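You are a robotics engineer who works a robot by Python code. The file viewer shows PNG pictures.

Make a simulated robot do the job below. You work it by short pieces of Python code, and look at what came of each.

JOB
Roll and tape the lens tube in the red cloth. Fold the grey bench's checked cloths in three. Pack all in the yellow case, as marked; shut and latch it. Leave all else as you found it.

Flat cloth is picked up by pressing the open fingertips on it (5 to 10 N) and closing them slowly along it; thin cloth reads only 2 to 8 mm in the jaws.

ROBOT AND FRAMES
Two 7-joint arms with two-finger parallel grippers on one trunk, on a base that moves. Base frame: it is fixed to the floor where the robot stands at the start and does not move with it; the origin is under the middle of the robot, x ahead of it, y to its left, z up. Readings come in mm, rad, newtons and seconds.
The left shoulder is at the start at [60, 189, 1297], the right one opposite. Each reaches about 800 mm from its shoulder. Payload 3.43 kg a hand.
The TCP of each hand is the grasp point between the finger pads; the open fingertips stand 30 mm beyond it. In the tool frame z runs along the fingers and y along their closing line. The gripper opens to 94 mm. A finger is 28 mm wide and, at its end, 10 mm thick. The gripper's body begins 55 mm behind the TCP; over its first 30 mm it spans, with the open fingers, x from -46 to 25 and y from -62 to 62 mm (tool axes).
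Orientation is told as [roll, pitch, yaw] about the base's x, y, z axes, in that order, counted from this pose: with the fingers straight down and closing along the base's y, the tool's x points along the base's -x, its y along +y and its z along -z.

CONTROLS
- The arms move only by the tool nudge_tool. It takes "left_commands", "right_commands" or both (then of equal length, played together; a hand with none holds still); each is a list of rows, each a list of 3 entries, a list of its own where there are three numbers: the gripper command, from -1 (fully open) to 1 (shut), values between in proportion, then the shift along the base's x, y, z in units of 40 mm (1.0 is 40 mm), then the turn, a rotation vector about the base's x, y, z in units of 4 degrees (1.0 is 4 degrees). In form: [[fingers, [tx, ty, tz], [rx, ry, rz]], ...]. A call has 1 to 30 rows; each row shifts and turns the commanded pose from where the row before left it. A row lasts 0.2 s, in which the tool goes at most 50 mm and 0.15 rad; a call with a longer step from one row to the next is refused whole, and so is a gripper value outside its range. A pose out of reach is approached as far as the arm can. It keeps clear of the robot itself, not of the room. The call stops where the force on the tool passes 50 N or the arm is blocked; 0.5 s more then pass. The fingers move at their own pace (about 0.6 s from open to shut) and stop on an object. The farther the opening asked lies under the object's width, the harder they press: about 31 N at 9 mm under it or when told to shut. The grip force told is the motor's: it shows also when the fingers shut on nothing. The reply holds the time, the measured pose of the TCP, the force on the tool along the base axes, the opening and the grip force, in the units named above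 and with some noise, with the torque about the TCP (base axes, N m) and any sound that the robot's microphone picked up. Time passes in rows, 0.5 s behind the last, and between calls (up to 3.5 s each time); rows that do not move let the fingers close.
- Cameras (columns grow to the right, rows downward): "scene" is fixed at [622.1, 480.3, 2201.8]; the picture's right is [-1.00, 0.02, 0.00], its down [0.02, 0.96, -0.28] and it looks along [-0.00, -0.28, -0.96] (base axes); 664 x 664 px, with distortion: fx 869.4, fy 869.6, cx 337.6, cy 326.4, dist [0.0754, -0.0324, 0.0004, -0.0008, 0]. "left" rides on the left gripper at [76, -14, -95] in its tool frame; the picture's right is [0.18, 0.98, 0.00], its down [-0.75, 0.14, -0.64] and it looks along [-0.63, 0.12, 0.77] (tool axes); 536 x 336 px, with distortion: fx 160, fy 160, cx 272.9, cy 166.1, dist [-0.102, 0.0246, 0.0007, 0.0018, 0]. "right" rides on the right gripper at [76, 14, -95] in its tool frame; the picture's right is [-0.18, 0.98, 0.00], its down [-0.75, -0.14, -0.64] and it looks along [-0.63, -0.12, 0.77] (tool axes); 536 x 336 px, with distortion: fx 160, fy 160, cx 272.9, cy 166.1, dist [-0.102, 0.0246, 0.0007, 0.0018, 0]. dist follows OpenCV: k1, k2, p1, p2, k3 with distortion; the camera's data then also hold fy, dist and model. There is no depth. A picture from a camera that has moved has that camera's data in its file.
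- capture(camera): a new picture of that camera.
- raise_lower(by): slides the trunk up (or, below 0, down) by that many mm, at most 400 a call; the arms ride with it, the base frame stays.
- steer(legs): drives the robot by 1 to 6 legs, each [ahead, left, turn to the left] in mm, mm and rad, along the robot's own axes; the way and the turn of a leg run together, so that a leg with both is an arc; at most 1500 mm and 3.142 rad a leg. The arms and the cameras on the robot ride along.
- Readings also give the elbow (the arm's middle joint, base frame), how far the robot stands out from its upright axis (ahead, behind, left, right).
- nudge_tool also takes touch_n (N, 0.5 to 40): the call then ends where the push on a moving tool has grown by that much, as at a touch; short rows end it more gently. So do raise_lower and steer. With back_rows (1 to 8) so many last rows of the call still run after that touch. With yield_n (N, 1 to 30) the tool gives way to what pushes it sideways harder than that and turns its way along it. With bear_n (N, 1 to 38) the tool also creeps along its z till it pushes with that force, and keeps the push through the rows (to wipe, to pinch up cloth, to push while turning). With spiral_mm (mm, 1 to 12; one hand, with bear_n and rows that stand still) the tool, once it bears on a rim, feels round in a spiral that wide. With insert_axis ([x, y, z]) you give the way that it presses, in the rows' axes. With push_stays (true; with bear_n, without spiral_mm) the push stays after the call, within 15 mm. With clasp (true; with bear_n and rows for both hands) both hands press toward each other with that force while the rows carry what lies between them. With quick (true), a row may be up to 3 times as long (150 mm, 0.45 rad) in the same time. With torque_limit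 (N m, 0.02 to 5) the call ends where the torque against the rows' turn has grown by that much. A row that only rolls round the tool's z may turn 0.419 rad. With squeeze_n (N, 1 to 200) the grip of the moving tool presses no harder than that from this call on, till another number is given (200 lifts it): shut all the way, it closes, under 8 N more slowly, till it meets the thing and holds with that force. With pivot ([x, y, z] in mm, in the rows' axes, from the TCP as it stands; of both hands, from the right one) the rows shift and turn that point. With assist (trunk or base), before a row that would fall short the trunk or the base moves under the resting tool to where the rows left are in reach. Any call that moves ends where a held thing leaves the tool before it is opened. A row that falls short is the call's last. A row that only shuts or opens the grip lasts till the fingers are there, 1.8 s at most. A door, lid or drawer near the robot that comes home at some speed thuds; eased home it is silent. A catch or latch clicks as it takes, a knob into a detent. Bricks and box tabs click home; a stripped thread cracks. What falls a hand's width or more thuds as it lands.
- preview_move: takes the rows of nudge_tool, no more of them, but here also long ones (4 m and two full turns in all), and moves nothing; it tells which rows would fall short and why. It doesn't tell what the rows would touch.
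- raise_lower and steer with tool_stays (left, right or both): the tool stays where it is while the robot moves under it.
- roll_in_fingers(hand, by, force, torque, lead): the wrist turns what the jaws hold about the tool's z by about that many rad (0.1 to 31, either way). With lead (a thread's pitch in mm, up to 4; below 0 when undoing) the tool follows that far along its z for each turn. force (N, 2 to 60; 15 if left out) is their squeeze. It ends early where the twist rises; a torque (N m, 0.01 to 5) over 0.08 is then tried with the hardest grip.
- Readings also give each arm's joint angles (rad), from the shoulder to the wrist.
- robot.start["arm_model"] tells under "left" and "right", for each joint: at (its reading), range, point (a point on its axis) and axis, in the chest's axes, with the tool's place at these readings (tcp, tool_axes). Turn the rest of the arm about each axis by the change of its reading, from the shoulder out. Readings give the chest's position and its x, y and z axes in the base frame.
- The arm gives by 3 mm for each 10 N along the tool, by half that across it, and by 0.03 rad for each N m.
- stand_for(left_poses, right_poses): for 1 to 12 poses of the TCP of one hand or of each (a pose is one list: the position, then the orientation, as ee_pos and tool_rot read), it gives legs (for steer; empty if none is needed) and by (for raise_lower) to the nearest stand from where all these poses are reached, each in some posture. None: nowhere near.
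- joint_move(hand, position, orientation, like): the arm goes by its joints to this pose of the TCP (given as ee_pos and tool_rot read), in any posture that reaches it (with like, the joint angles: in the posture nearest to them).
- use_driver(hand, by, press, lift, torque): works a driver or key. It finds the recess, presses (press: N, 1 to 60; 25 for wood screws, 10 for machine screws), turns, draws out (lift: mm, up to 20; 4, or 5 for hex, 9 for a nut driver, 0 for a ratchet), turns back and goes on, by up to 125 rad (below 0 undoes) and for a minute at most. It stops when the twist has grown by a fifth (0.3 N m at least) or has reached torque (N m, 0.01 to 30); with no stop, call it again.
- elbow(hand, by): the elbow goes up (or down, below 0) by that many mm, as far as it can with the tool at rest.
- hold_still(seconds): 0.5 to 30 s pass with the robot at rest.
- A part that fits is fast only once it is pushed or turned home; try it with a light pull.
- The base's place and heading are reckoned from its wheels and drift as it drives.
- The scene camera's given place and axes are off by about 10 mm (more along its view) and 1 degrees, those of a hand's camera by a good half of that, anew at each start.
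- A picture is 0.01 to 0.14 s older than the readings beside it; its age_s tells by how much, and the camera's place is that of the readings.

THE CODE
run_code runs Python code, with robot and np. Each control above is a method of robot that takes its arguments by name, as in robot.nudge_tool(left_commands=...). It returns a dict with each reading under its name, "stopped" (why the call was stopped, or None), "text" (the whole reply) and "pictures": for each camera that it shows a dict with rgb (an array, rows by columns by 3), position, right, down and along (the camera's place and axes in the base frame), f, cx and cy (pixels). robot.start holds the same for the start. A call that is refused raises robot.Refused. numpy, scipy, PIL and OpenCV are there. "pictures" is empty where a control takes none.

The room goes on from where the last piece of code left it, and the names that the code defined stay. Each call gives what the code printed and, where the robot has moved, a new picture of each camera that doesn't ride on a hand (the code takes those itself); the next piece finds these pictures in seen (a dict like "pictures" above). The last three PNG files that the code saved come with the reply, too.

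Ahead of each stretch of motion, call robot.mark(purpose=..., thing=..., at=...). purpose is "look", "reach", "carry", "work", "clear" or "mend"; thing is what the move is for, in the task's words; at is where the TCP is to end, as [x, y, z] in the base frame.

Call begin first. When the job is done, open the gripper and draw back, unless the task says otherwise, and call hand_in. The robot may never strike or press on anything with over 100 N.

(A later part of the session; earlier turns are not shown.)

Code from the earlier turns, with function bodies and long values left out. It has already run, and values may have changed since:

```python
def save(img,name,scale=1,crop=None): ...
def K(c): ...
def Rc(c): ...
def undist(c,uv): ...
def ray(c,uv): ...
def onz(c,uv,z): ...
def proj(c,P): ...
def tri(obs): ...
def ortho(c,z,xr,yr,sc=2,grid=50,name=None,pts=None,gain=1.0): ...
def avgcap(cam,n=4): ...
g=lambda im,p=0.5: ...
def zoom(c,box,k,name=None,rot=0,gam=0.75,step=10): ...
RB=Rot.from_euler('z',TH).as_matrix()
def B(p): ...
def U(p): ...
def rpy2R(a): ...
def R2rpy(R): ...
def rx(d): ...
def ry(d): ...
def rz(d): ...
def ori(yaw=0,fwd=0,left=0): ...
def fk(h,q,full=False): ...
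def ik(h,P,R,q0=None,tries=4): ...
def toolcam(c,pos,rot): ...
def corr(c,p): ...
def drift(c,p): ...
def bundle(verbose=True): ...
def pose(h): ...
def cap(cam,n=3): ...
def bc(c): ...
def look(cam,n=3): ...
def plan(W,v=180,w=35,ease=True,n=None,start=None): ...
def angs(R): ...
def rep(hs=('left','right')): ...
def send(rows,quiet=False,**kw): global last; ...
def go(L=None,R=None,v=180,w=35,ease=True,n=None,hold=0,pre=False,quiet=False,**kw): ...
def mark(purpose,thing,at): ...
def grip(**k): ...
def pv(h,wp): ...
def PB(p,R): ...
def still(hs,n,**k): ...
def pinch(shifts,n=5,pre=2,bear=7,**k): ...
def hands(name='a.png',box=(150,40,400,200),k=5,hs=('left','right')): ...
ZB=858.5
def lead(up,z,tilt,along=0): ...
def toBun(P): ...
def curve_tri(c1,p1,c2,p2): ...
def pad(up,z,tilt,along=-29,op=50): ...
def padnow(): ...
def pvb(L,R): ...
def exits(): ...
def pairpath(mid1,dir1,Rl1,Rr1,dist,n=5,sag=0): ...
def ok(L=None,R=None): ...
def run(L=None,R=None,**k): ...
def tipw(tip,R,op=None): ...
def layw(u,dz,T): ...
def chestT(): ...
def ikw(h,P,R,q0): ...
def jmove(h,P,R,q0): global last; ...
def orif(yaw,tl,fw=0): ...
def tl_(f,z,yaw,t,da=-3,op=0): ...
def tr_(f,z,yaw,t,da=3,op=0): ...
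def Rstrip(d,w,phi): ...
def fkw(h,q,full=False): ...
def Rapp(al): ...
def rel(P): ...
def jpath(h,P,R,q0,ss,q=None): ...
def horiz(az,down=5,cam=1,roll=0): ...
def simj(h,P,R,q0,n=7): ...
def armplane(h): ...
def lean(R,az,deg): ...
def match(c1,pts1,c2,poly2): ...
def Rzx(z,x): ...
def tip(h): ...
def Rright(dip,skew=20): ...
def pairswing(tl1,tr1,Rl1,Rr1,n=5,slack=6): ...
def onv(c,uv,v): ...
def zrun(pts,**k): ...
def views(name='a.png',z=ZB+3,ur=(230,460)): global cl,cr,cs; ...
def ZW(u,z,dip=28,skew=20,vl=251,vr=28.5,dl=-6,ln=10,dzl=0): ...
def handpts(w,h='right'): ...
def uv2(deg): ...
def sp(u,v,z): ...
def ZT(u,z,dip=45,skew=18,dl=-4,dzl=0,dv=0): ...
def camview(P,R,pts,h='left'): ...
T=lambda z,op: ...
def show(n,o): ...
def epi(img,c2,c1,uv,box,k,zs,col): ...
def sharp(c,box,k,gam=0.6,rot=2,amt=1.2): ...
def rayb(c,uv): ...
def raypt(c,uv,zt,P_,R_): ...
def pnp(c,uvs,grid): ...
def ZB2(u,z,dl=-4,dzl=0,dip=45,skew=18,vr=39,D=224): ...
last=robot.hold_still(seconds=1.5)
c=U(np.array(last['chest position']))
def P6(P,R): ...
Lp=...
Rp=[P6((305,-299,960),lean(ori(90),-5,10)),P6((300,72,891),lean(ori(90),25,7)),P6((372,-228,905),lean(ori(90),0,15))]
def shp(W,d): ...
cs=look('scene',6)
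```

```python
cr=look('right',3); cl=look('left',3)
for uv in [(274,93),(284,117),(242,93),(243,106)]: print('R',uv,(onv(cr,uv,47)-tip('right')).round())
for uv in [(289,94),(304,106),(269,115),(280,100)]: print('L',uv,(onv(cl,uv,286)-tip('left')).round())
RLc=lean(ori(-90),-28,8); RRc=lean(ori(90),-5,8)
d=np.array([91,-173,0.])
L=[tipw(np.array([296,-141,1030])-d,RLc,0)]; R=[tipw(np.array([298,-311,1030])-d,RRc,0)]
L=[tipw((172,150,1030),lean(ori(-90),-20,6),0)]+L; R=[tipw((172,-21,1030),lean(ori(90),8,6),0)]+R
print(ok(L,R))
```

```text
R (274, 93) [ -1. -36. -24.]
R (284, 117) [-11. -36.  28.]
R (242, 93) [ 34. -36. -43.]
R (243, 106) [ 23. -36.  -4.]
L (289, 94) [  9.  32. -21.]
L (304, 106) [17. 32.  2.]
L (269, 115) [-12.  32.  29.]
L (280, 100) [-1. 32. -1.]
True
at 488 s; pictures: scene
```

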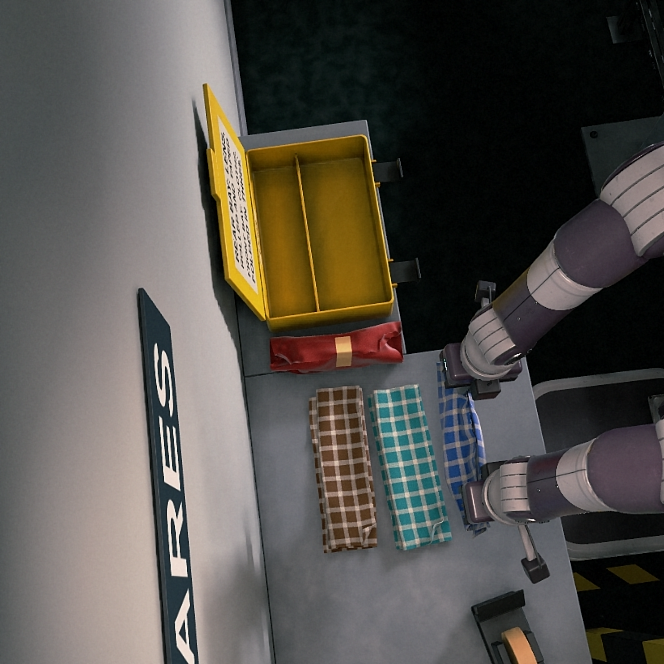

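```python
L=[tipw((172,150,1018),lean(ori(-90),-20,6),0),tipw(np.array([296,-140,1018])-d,RLc,0)]
R=[tipw((172,-21,1018),lean(ori(90),8,6),0),tipw(np.array([298,-311,1018])-d,RRc,0)]
mark('carry','blue checked cloth',R[-1][0]+d)
run(L=L,R=R,v=160,quiet=True)
last=robot.steer(legs=[[91,-171,0]]); rep()
print(U(np.array(last['chest position'])),last['chest axes'][0],tip('left'),tip('right'),last['left_joint angles'],last['right_joint angles'])
cr=look('right',3); cl=look('left',3); cs=look('scene',3)
save(np.hstack([zoom(cl,(160,0,400,200),3,rot=2,step=20,gam=0.7),zoom(cr,(160,0,400,200),3,rot=2,step=20,gam=0.8)]),'a.png')
save(np.hstack([ortho(cl,930,(180,440),(-220,-20),3,grid=20),ortho(cr,930,(180,440),(-420,-220),3,grid=20)]),'b.png')
```

```text
left p [ 290.6 -139.8 1047.4] yaw/fwd/left [-90.2   7.1  -3.8] F [ 1.1 -0.3  0.8] open 3.2 grip 24.0
right p [ 291.6 -310.7 1047.5] yaw/fwd/left [90.1  7.9 -0.6] F [0.6 0.4 0. ] open 3.6 grip 28.0
t 493.2 stopped: None [] []
[-212.5161098   -36.43285709 1322.        ] [0.9944, 0.1061, -0.0027] [ 294.33968741 -141.80195946 1017.69887665] [ 295.71513373 -311.0001027  1017.78700467] [-0.576, 1.229, -0.264, 1.482, -0.03, 0.55, -0.956] [0.182, 0.836, 0.215, 1.616, 0.047, 0.335, -1.813]
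at 493 s; pictures: scene, a.png, b.png
```

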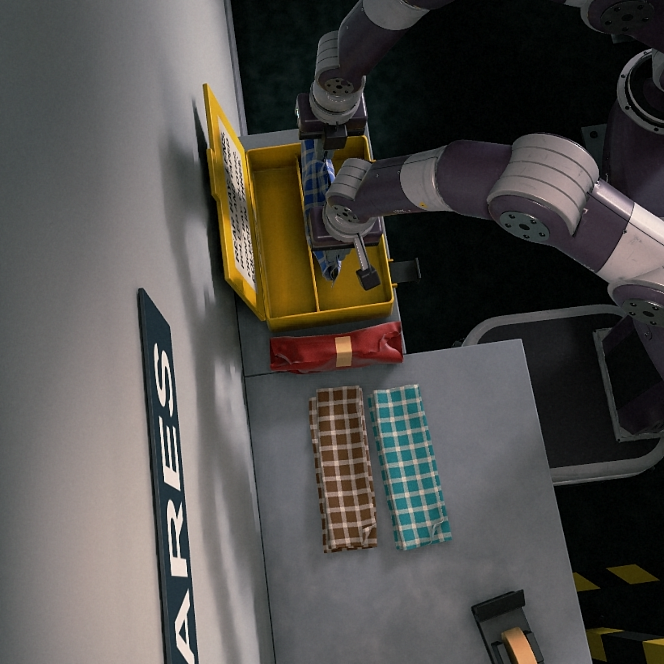

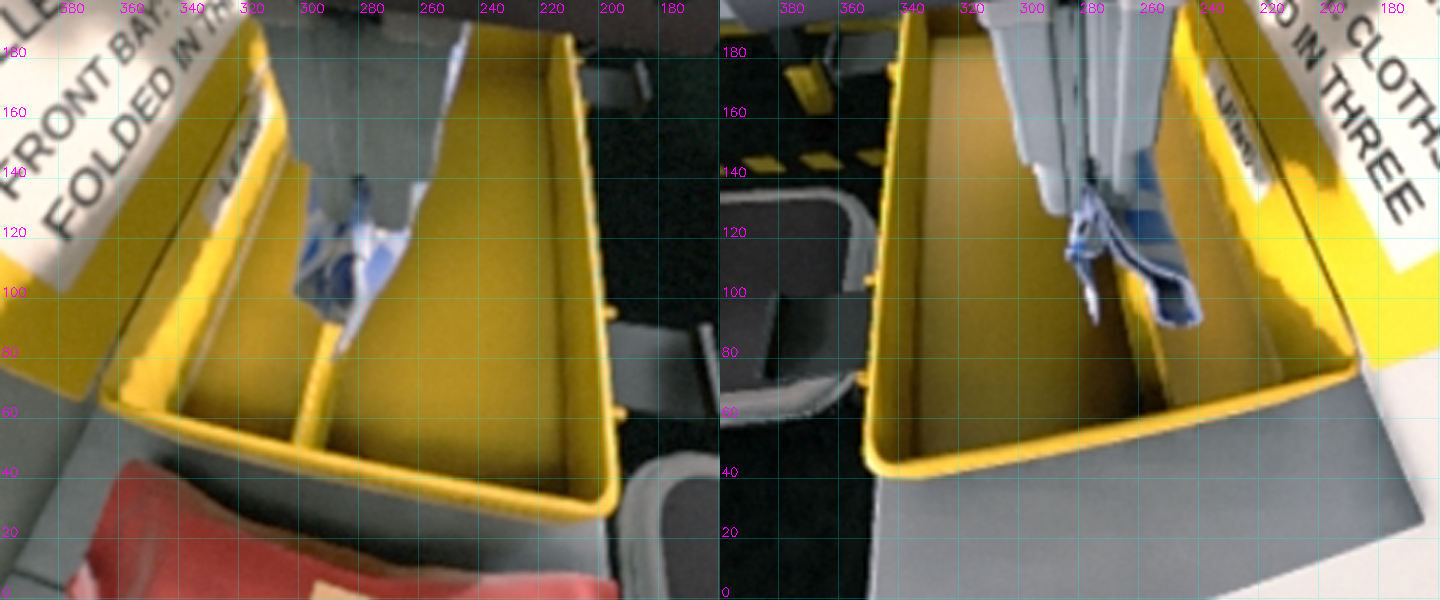

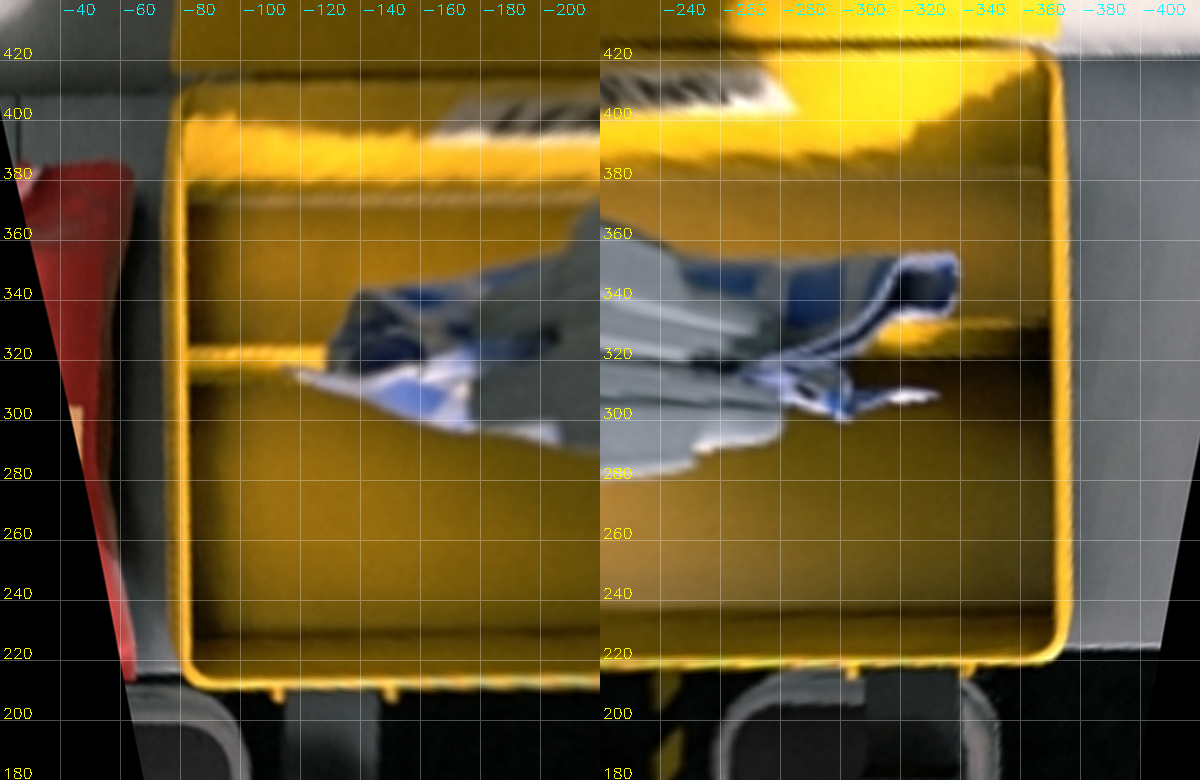

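```python
ZF=862.
def LAY(u,h,vl=-141,dv=170,Rl=None,Rr=None,op=0):
    return tipw((u-6,vl,ZF+h),RLc if Rl is None else Rl,op),tipw((u+1,vl-dv,ZF+h),RRc if Rr is None else Rr,op)
W=[LAY(303,100),LAY(311,60),LAY(304,47),LAY(288,33),LAY(275,19),LAY(268,10)]
print(handpts(W[-1][0],'left'),handpts(W[-1][1]))
mark('carry','blue checked cloth',W[-1][1][0])
run(L=[w[0] for w in W],R=[w[1] for w in W],v=[90,70,45,45,45,35])
cr=look('right',3); cl=look('left',3); cs=look('scene',3)
save(np.hstack([zoom(cl,(200,40,380,200),4,rot=2,step=20,gam=0.7),zoom(cr,(180,40,360,200),4,rot=2,step=20,gam=0.7)]),'a.png')
ortho(cs,870,(190,430),(-390,-60),3,grid=20,gain=1.5,name='b.png')
```

```text
(array([ 190., -111.,  947.]), array([233., -57., 989.])) (array([ 196., -264.,  947.]), array([ 238., -385.,  995.]))
left p [ 257.4 -139.2  902.8] yaw/fwd/left [-90.2   7.3  -3.9] F [ 1.  -0.7  3.7] open 3.2 grip 24.5
right p [ 265.8 -310.   904.1] yaw/fwd/left [90.1  8.1 -0.6] F [1.2 1.3 5.2] open 3.6 grip 28.3
t 497.1 stopped: None [] [("right joints allow a turn about the tool's z of", [5.236, -1.047]), ("left joints allow a turn about the tool's z of", [2.094, -3.84])]
at 497 s; pictures: scene, a.png, b.png
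```

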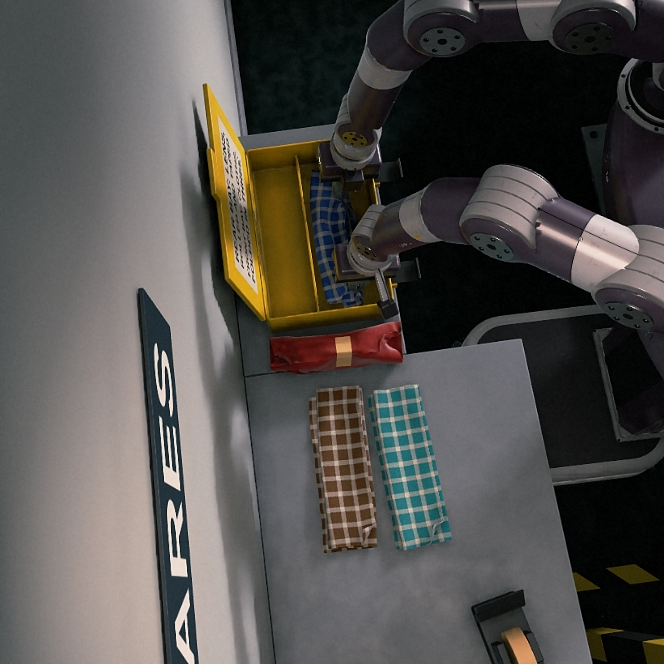

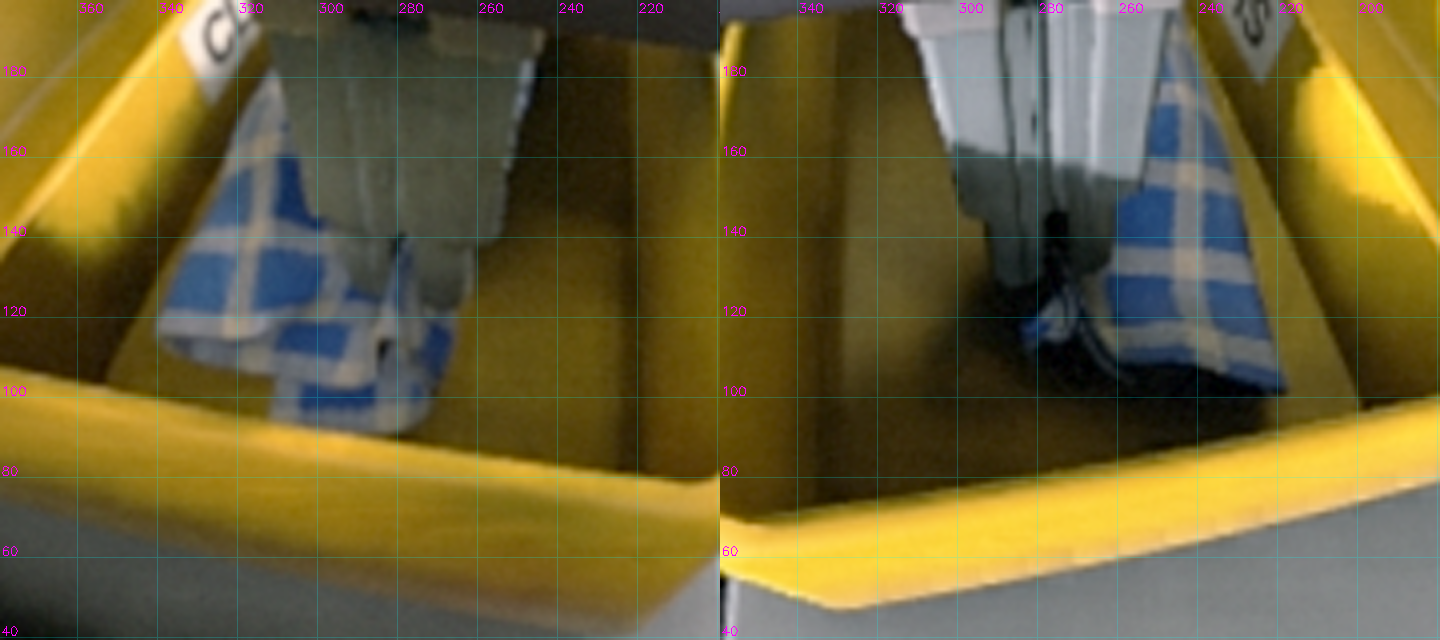

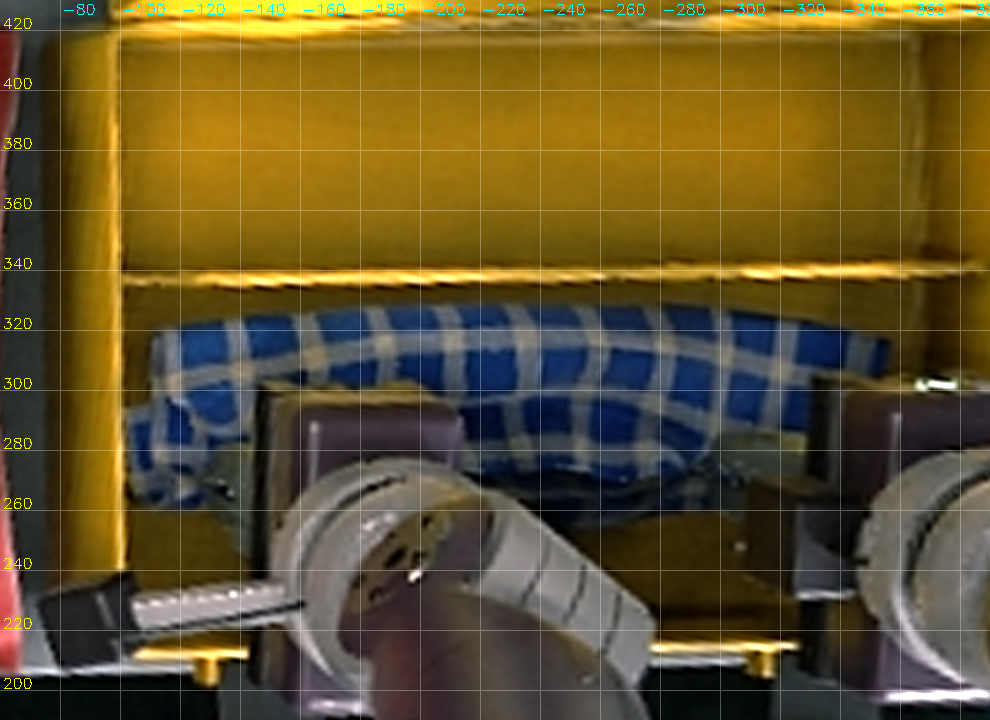

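```python
W=[LAY(262,15,op=18),LAY(260,45,op=22),LAY(255,110,vl=-125,op=30)]
print(handpts(W[0][0],'left'))
mark('clear','blue checked cloth',W[-1][1][0])
run(L=[w[0] for w in W],R=[w[1] for w in W],v=[12,45,110])
cr=look('right',3); cl=look('left',3); cs=look('scene',3)
save(np.hstack([zoom(cl,(200,40,380,200),4,rot=2,step=20,gam=0.7),zoom(cr,(180,40,360,200),4,rot=2,step=20,gam=0.7)]),'a.png')
ortho(cs,872,(190,430),(-390,-60),3,grid=20,gain=1.5,name='b.png')
```

```text
(array([ 184., -111.,  952.]), array([227., -57., 994.]))
left p [ 245.8 -122.5 1001.1] yaw/fwd/left [-90.2   6.7  -3.8] F [1.3 0.2 0.4] open 30.8 grip 0.0
right p [ 250.8 -295.4  999.2] yaw/fwd/left [89.6  8.  -0.9] F [ 0.6  0.1 -0.2] open 30.8 grip 0.0
t 500.1 stopped: None [] [("right joints allow a turn about the tool's z of", [4.887, -1.222]), ("left joints allow a turn about the tool's z of", [2.094, -3.84])]
at 500 s; pictures: scene, a.png, b.png
```

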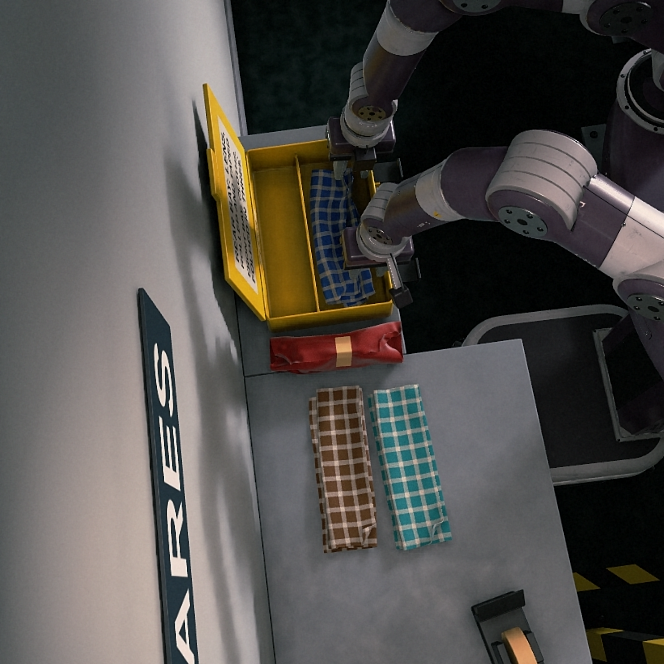

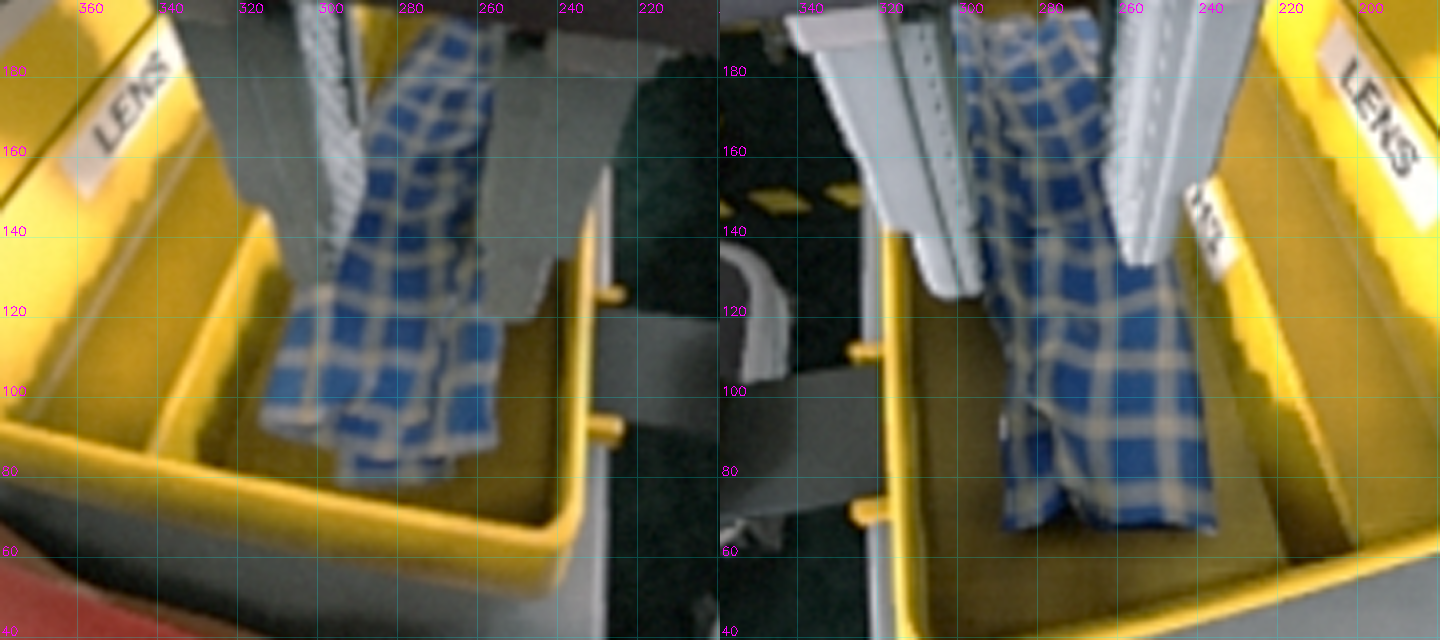

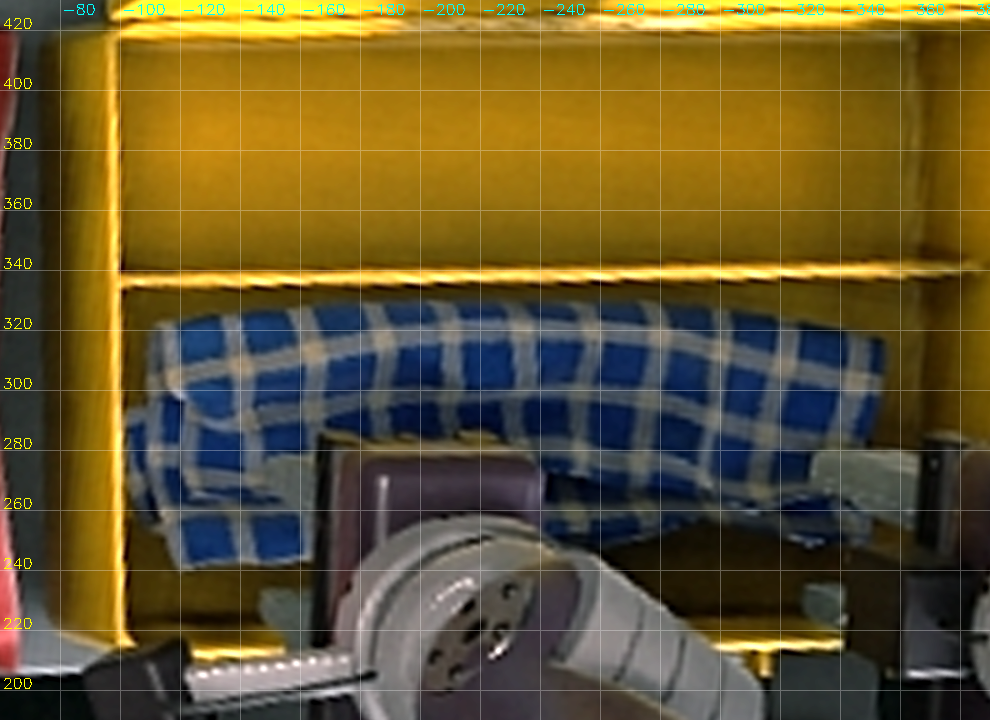

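```python
cr=look('right',6); cl=look('left',6)
save(np.hstack([ortho(cl,873,(215,345),(-240,-85),5,grid=20,gain=1.4),ortho(cr,873,(215,345),(-375,-220),5,grid=20,gain=1.5)]),'a.png')
save(np.hstack([sharp(cl,(245,70,325,130),10,0.7),sharp(cr,(225,55,305,115),10,0.6)]),'b.png')
```

```text
at 500 s; pictures: a.png, b.png
```

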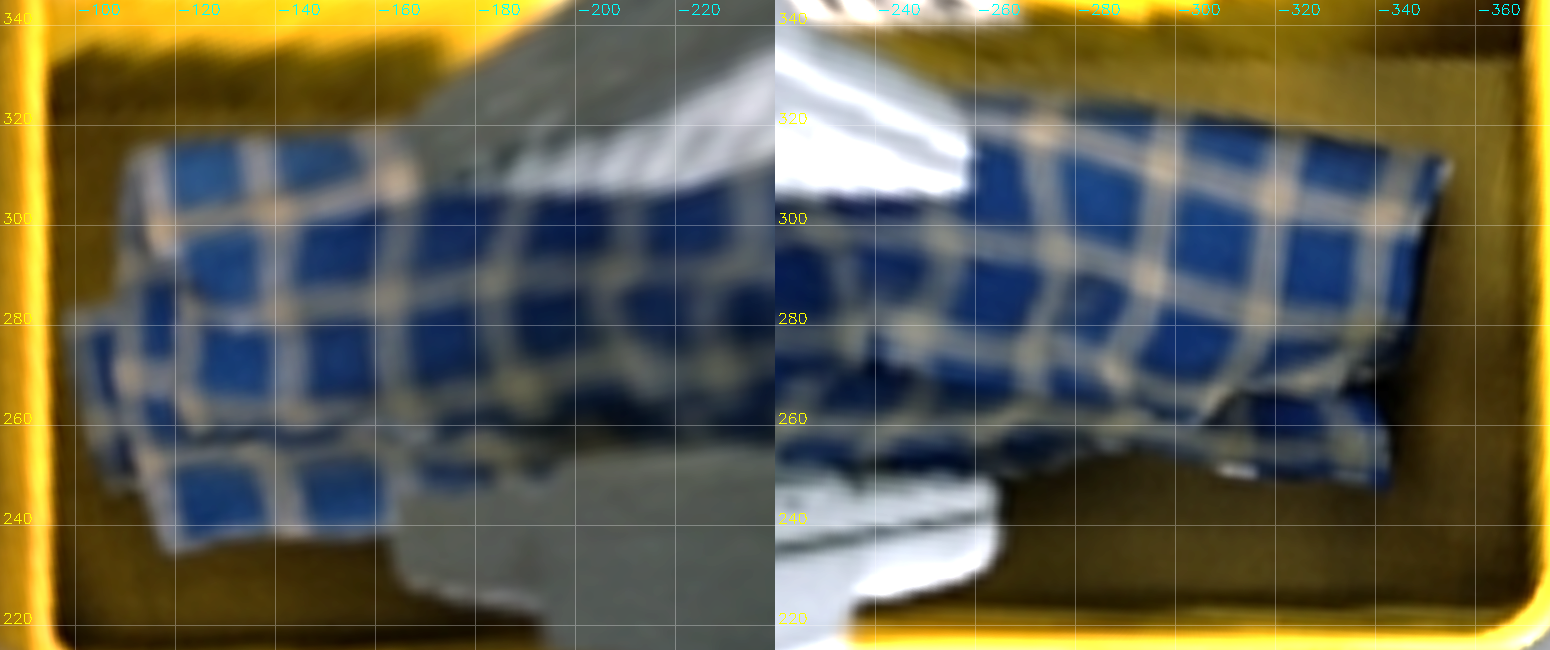

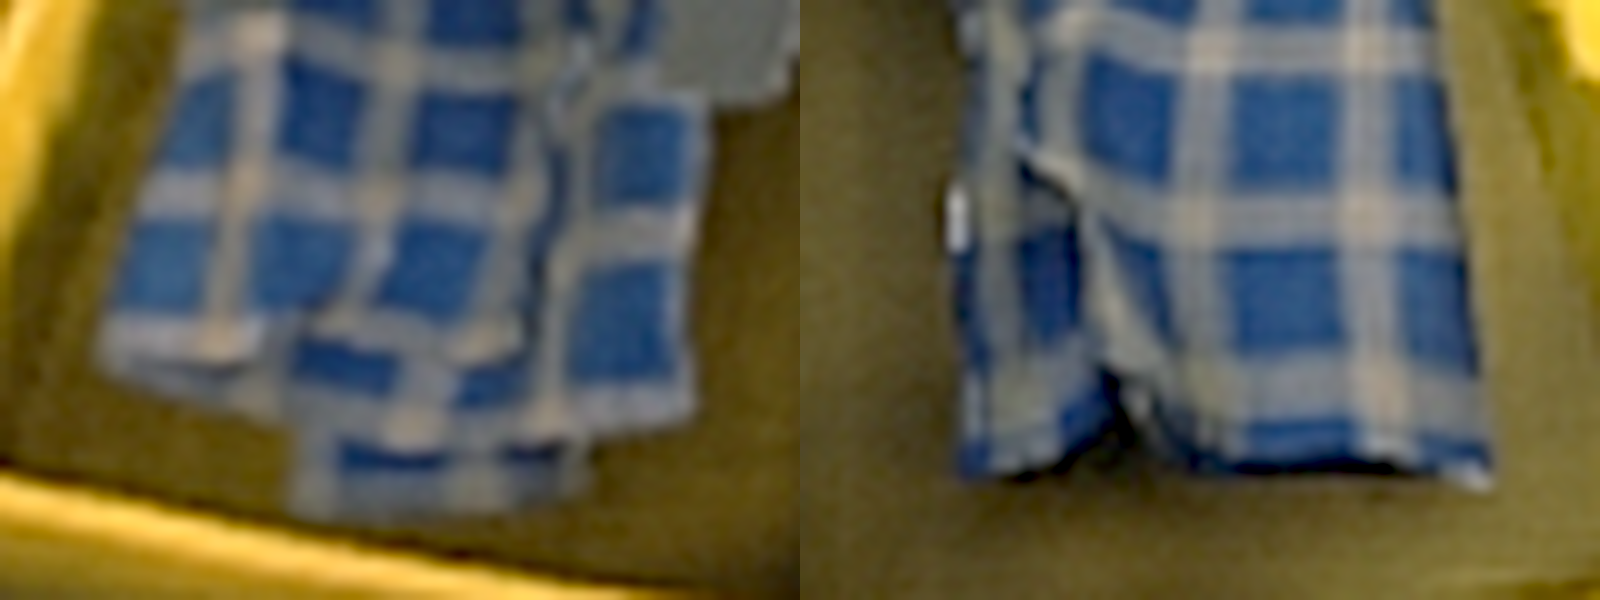

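```python
RLp=lean(ori(-87.5),14,5); RRp=lean(ori(92.5),12,5)
L=[tipw((205,150,975),lean(ori(-89),0,6),36),tipw((188,243,ZB+42),RLp,36)]
R=[tipw((220,-15,975),lean(ori(91),10,6),36),tipw((205,82,ZB+42),RRp,36)]
mark('reach','teal checked cloth',R[-1][0])
run(L=L,R=R,v=[220,150])
print(last['left_joint angles'],last['right_joint angles'])
cr=look('right',4); cl=look('left',4); cs=look('scene',4)
save(np.hstack([ortho(cl,ZB+8,(150,290),(180,310),5,grid=10,gain=1.2),ortho(cr,ZB+8,(150,290),(20,150),5,grid=10,gain=1.0)]),'a.png')
ortho(cs,874,(190,430),(-390,-60),3,grid=20,gain=1.8,name='b.png')
save(np.hstack([zoom(cl,(200,60,360,200),5,rot=2,step=20,gam=0.8),zoom(cr,(200,60,360,200),5,rot=2,step=20,gam=0.9)]),'c.png')
```

```text
left p [185.8 242.6 930.7] yaw/fwd/left [-87.4   5.2   1.2] F [1.2 0.2 0.4] open 36.7 grip 0.1
right p [202.8  81.4 930.8] yaw/fwd/left [92.6  4.5  0.9] F [0.7 0.5 0.2] open 36.7 grip 0.0
t 504.2 stopped: None [] [("right joints allow a turn about the tool's z of", [3.84, -2.094]), ("left joints allow a turn about the tool's z of", [1.222, -4.712])]
[0.269, 1.035, 0.298, 1.826, -0.031, -0.112, -1.749] [-0.733, 1.173, 0.297, 1.227, -0.112, 0.374, -0.794]
at 504 s; pictures: scene, a.png, b.png, c.png
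```

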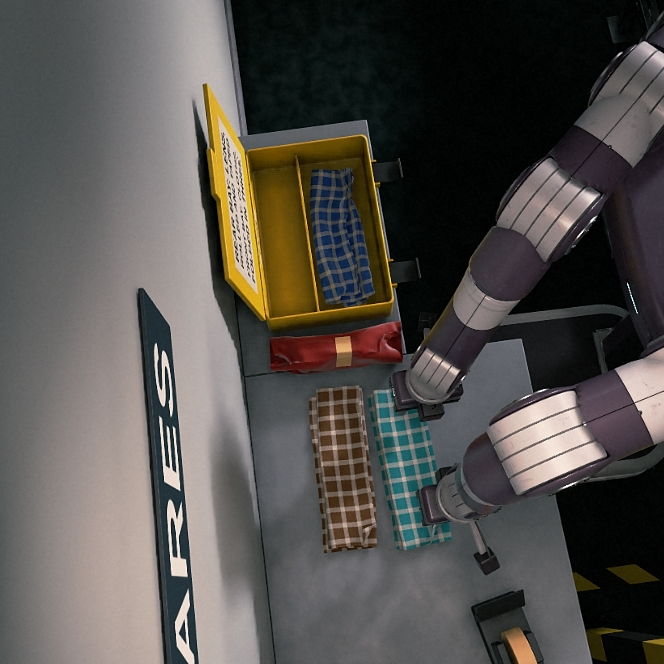

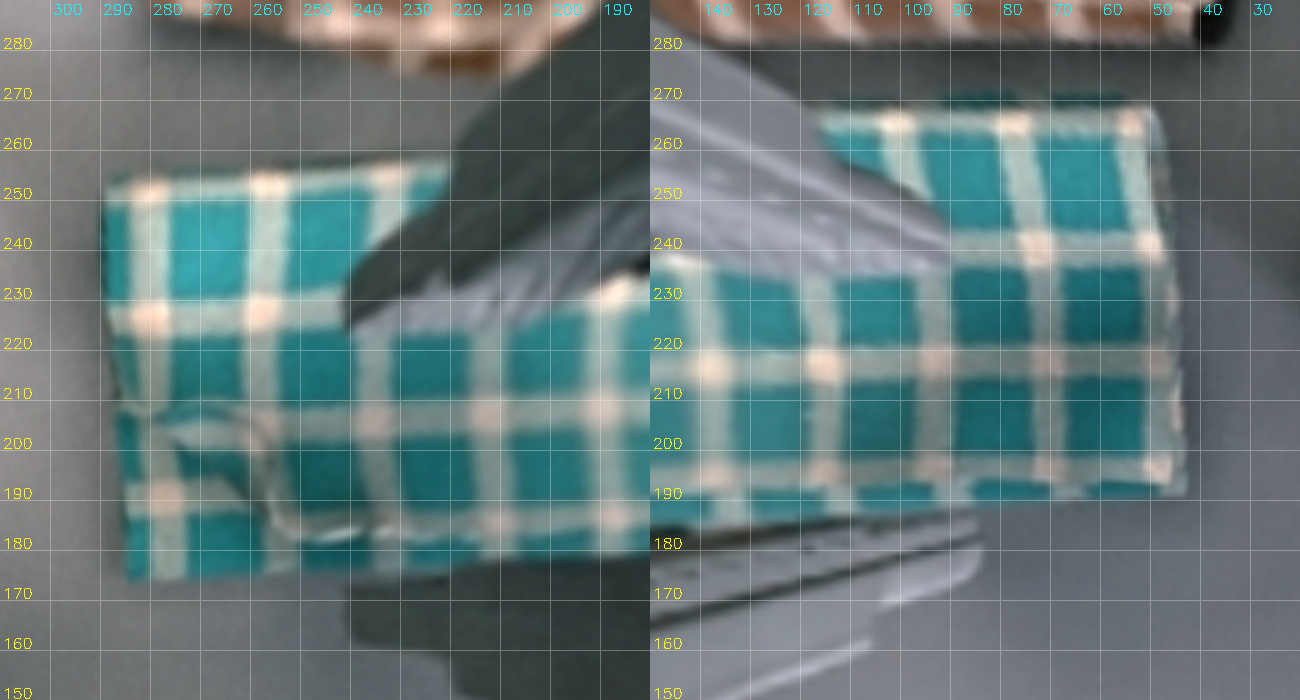

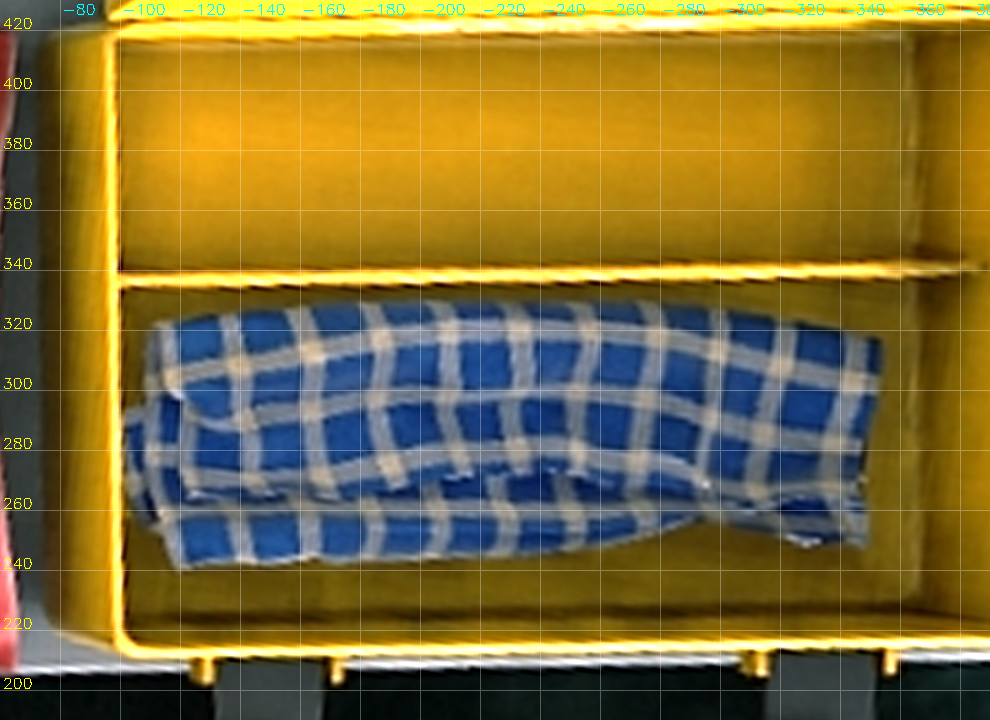

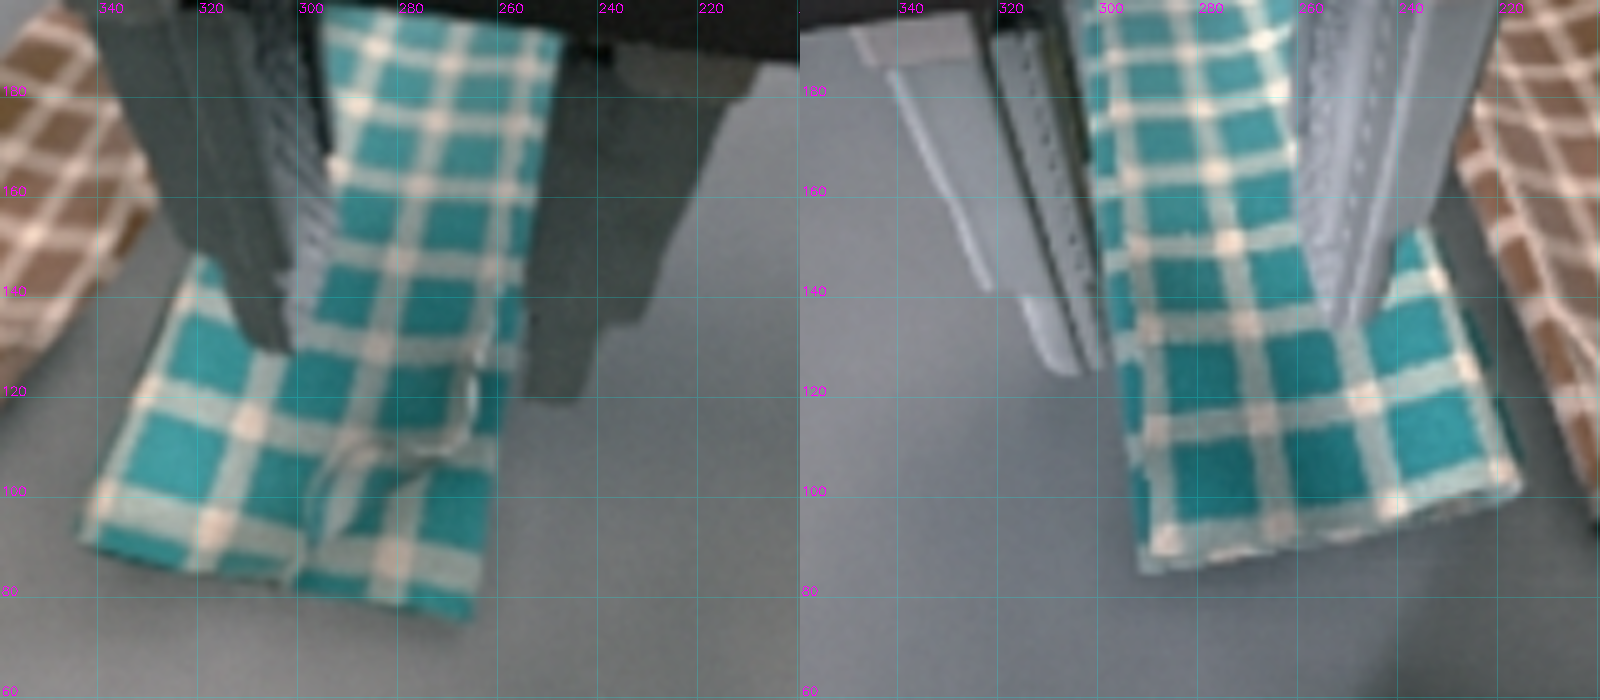

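```python
L=[tipw((188.5,243,ZB+7),RLp,32)]; R=[tipw((201,82,ZB+7),RRp,32)]
mark('reach','teal checked cloth',R[-1][0])
run(L=L,R=R,v=45,quiet=True)
still(['left','right'],4,bear_n=7)
print(tip('left')-[0,0,ZB],tip('right')-[0,0,ZB])
cr=look('right',2); cl=look('left',2)
save(np.hstack([zoom(cl,(200,60,360,200),5,rot=2,step=20,gam=0.8),zoom(cr,(200,60,360,200),5,rot=2,step=20,gam=0.9)]),'a.png')
```

```text
left p [185.9 242.1 890.5] yaw/fwd/left [-87.4   4.5   1.5] F [-0.3  1.6  9. ] open 33.8 grip 0.2
right p [198.7  81.9 892.4] yaw/fwd/left [92.6  4.9  1. ] F [ 1.8 -1.3  6.9] open 33.5 grip 0.0
t 506.7 stopped: None [] [('left_mean force', [0.77, 0.37, 1.5]), ('right_mean force', [0.98, -0.31, 3.73]), ("left joints allow a turn about the tool's z of", [1.222, -6.283]), ("right joints allow a turn about the tool's z of", [3.665, -2.094])]
[188.29749737 242.91183141   2.10385808] [201.26595356  82.46167124   4.01639224]
at 507 s; pictures: scene, a.png
```

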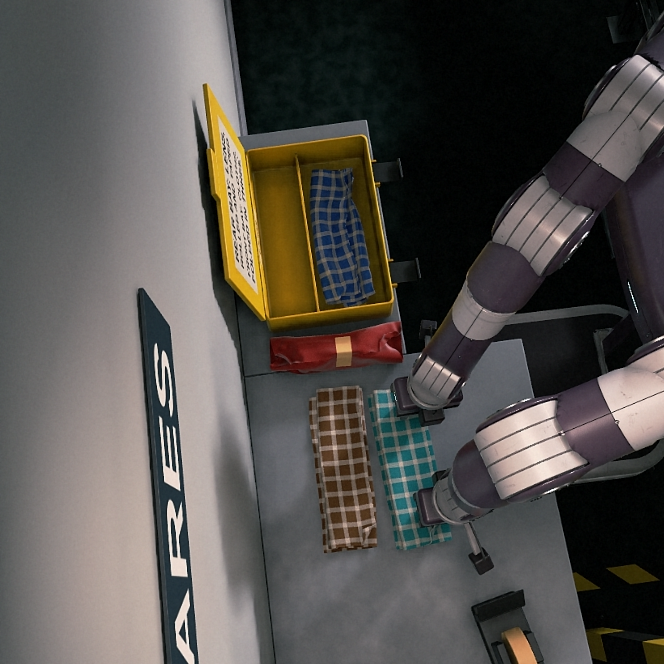

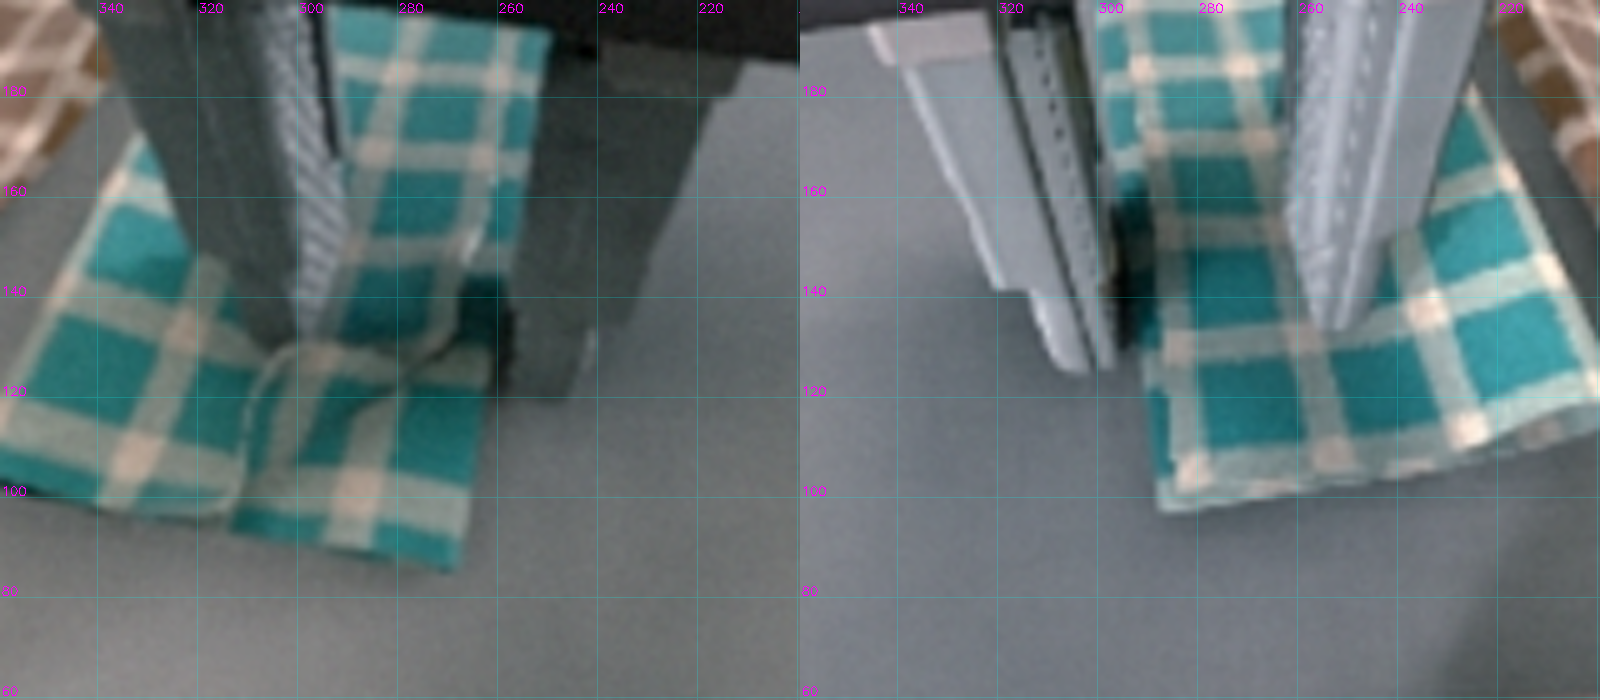

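```python
pinch({'left':(12,0.5,0),'right':(12,0.5,0)},n=6,pre=1)
cr=look('right',2); cl=look('left',2)
a=np.hstack([zoom(cl,(200,60,360,200),4,rot=2,step=20,gam=0.8),zoom(cr,(200,60,360,200),4,rot=2,step=20,gam=0.9)])
save(a,'a.png')
print(last['left_opening'] if 'left_opening' in last else [k for k in last if 'open' in k])
```

```text
left p [197.7 242.6 890.6] yaw/fwd/left [-87.6   4.5   1.1] F [-0.7 -0.5  7.3] open 7.4 grip 9.5
right p [210.5  82.6 892.4] yaw/fwd/left [92.5  4.9  1.3] F [-1.2  0.8  7.6] open 8.3 grip 26.3
t 508.6 stopped: None [] [("right joints allow a turn about the tool's z of", [3.84, -2.094]), ("left joints allow a turn about the tool's z of", [1.222, -6.283])]
7.4
at 509 s; pictures: scene, a.png
```

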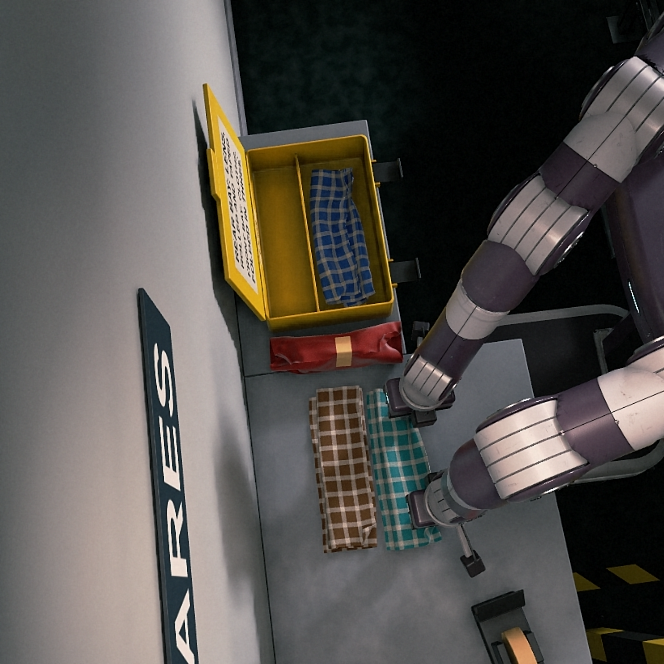

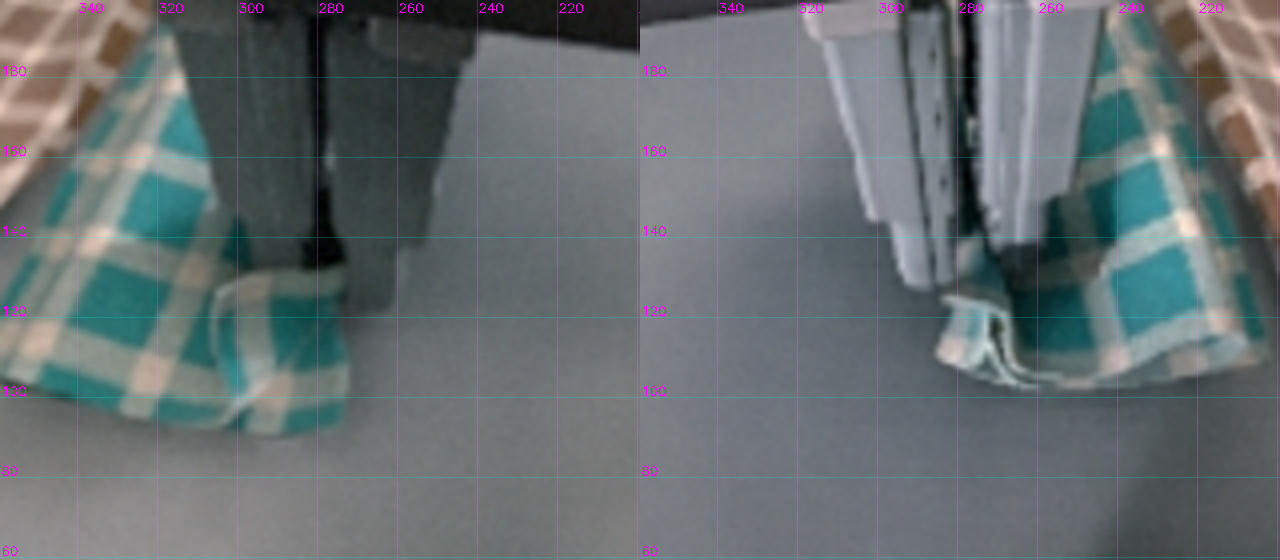

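```python
tl,tr=tip('left'),tip('right')
L=[tipw(tl+[4,0,25],RLp,0),tipw(tl+[14,-5,70],RLp,0)]; R=[tipw(tr+[4,0,25],RRp,0),tipw(tr+[12,-5,68],RRp,0)]
mark('carry','teal checked cloth',R[-1][0])
run(L=L,R=R,v=[40,70])
print(last['left_joint angles'],last['right_joint angles'])
cr=look('right',3); cl=look('left',3)
save(np.hstack([zoom(cl,(200,50,360,200),5,rot=2,step=20,gam=0.7),zoom(cr,(200,50,360,200),5,rot=2,step=20,gam=0.8)]),'a.png')
```

```text
left p [211.9 237.8 958.6] yaw/fwd/left [-87.6   5.2   1.2] F [1.2 0.3 0.3] open 2.3 grip 31.2
right p [223.2  77.2 957.8] yaw/fwd/left [92.6  4.8  0.7] F [ 0.7  0.5 -0.2] open 7.9 grip 26.1
t 510.8 stopped: None [] [("right joints allow a turn about the tool's z of", [3.84, -2.094]), ("left joints allow a turn about the tool's z of", [1.222, -6.283])]
[0.236, 1.021, 0.178, 1.857, 0.152, -0.009, -1.904] [-0.7, 1.129, 0.274, 1.225, -0.101, 0.44, -0.84]
at 511 s; pictures: scene, a.png
```

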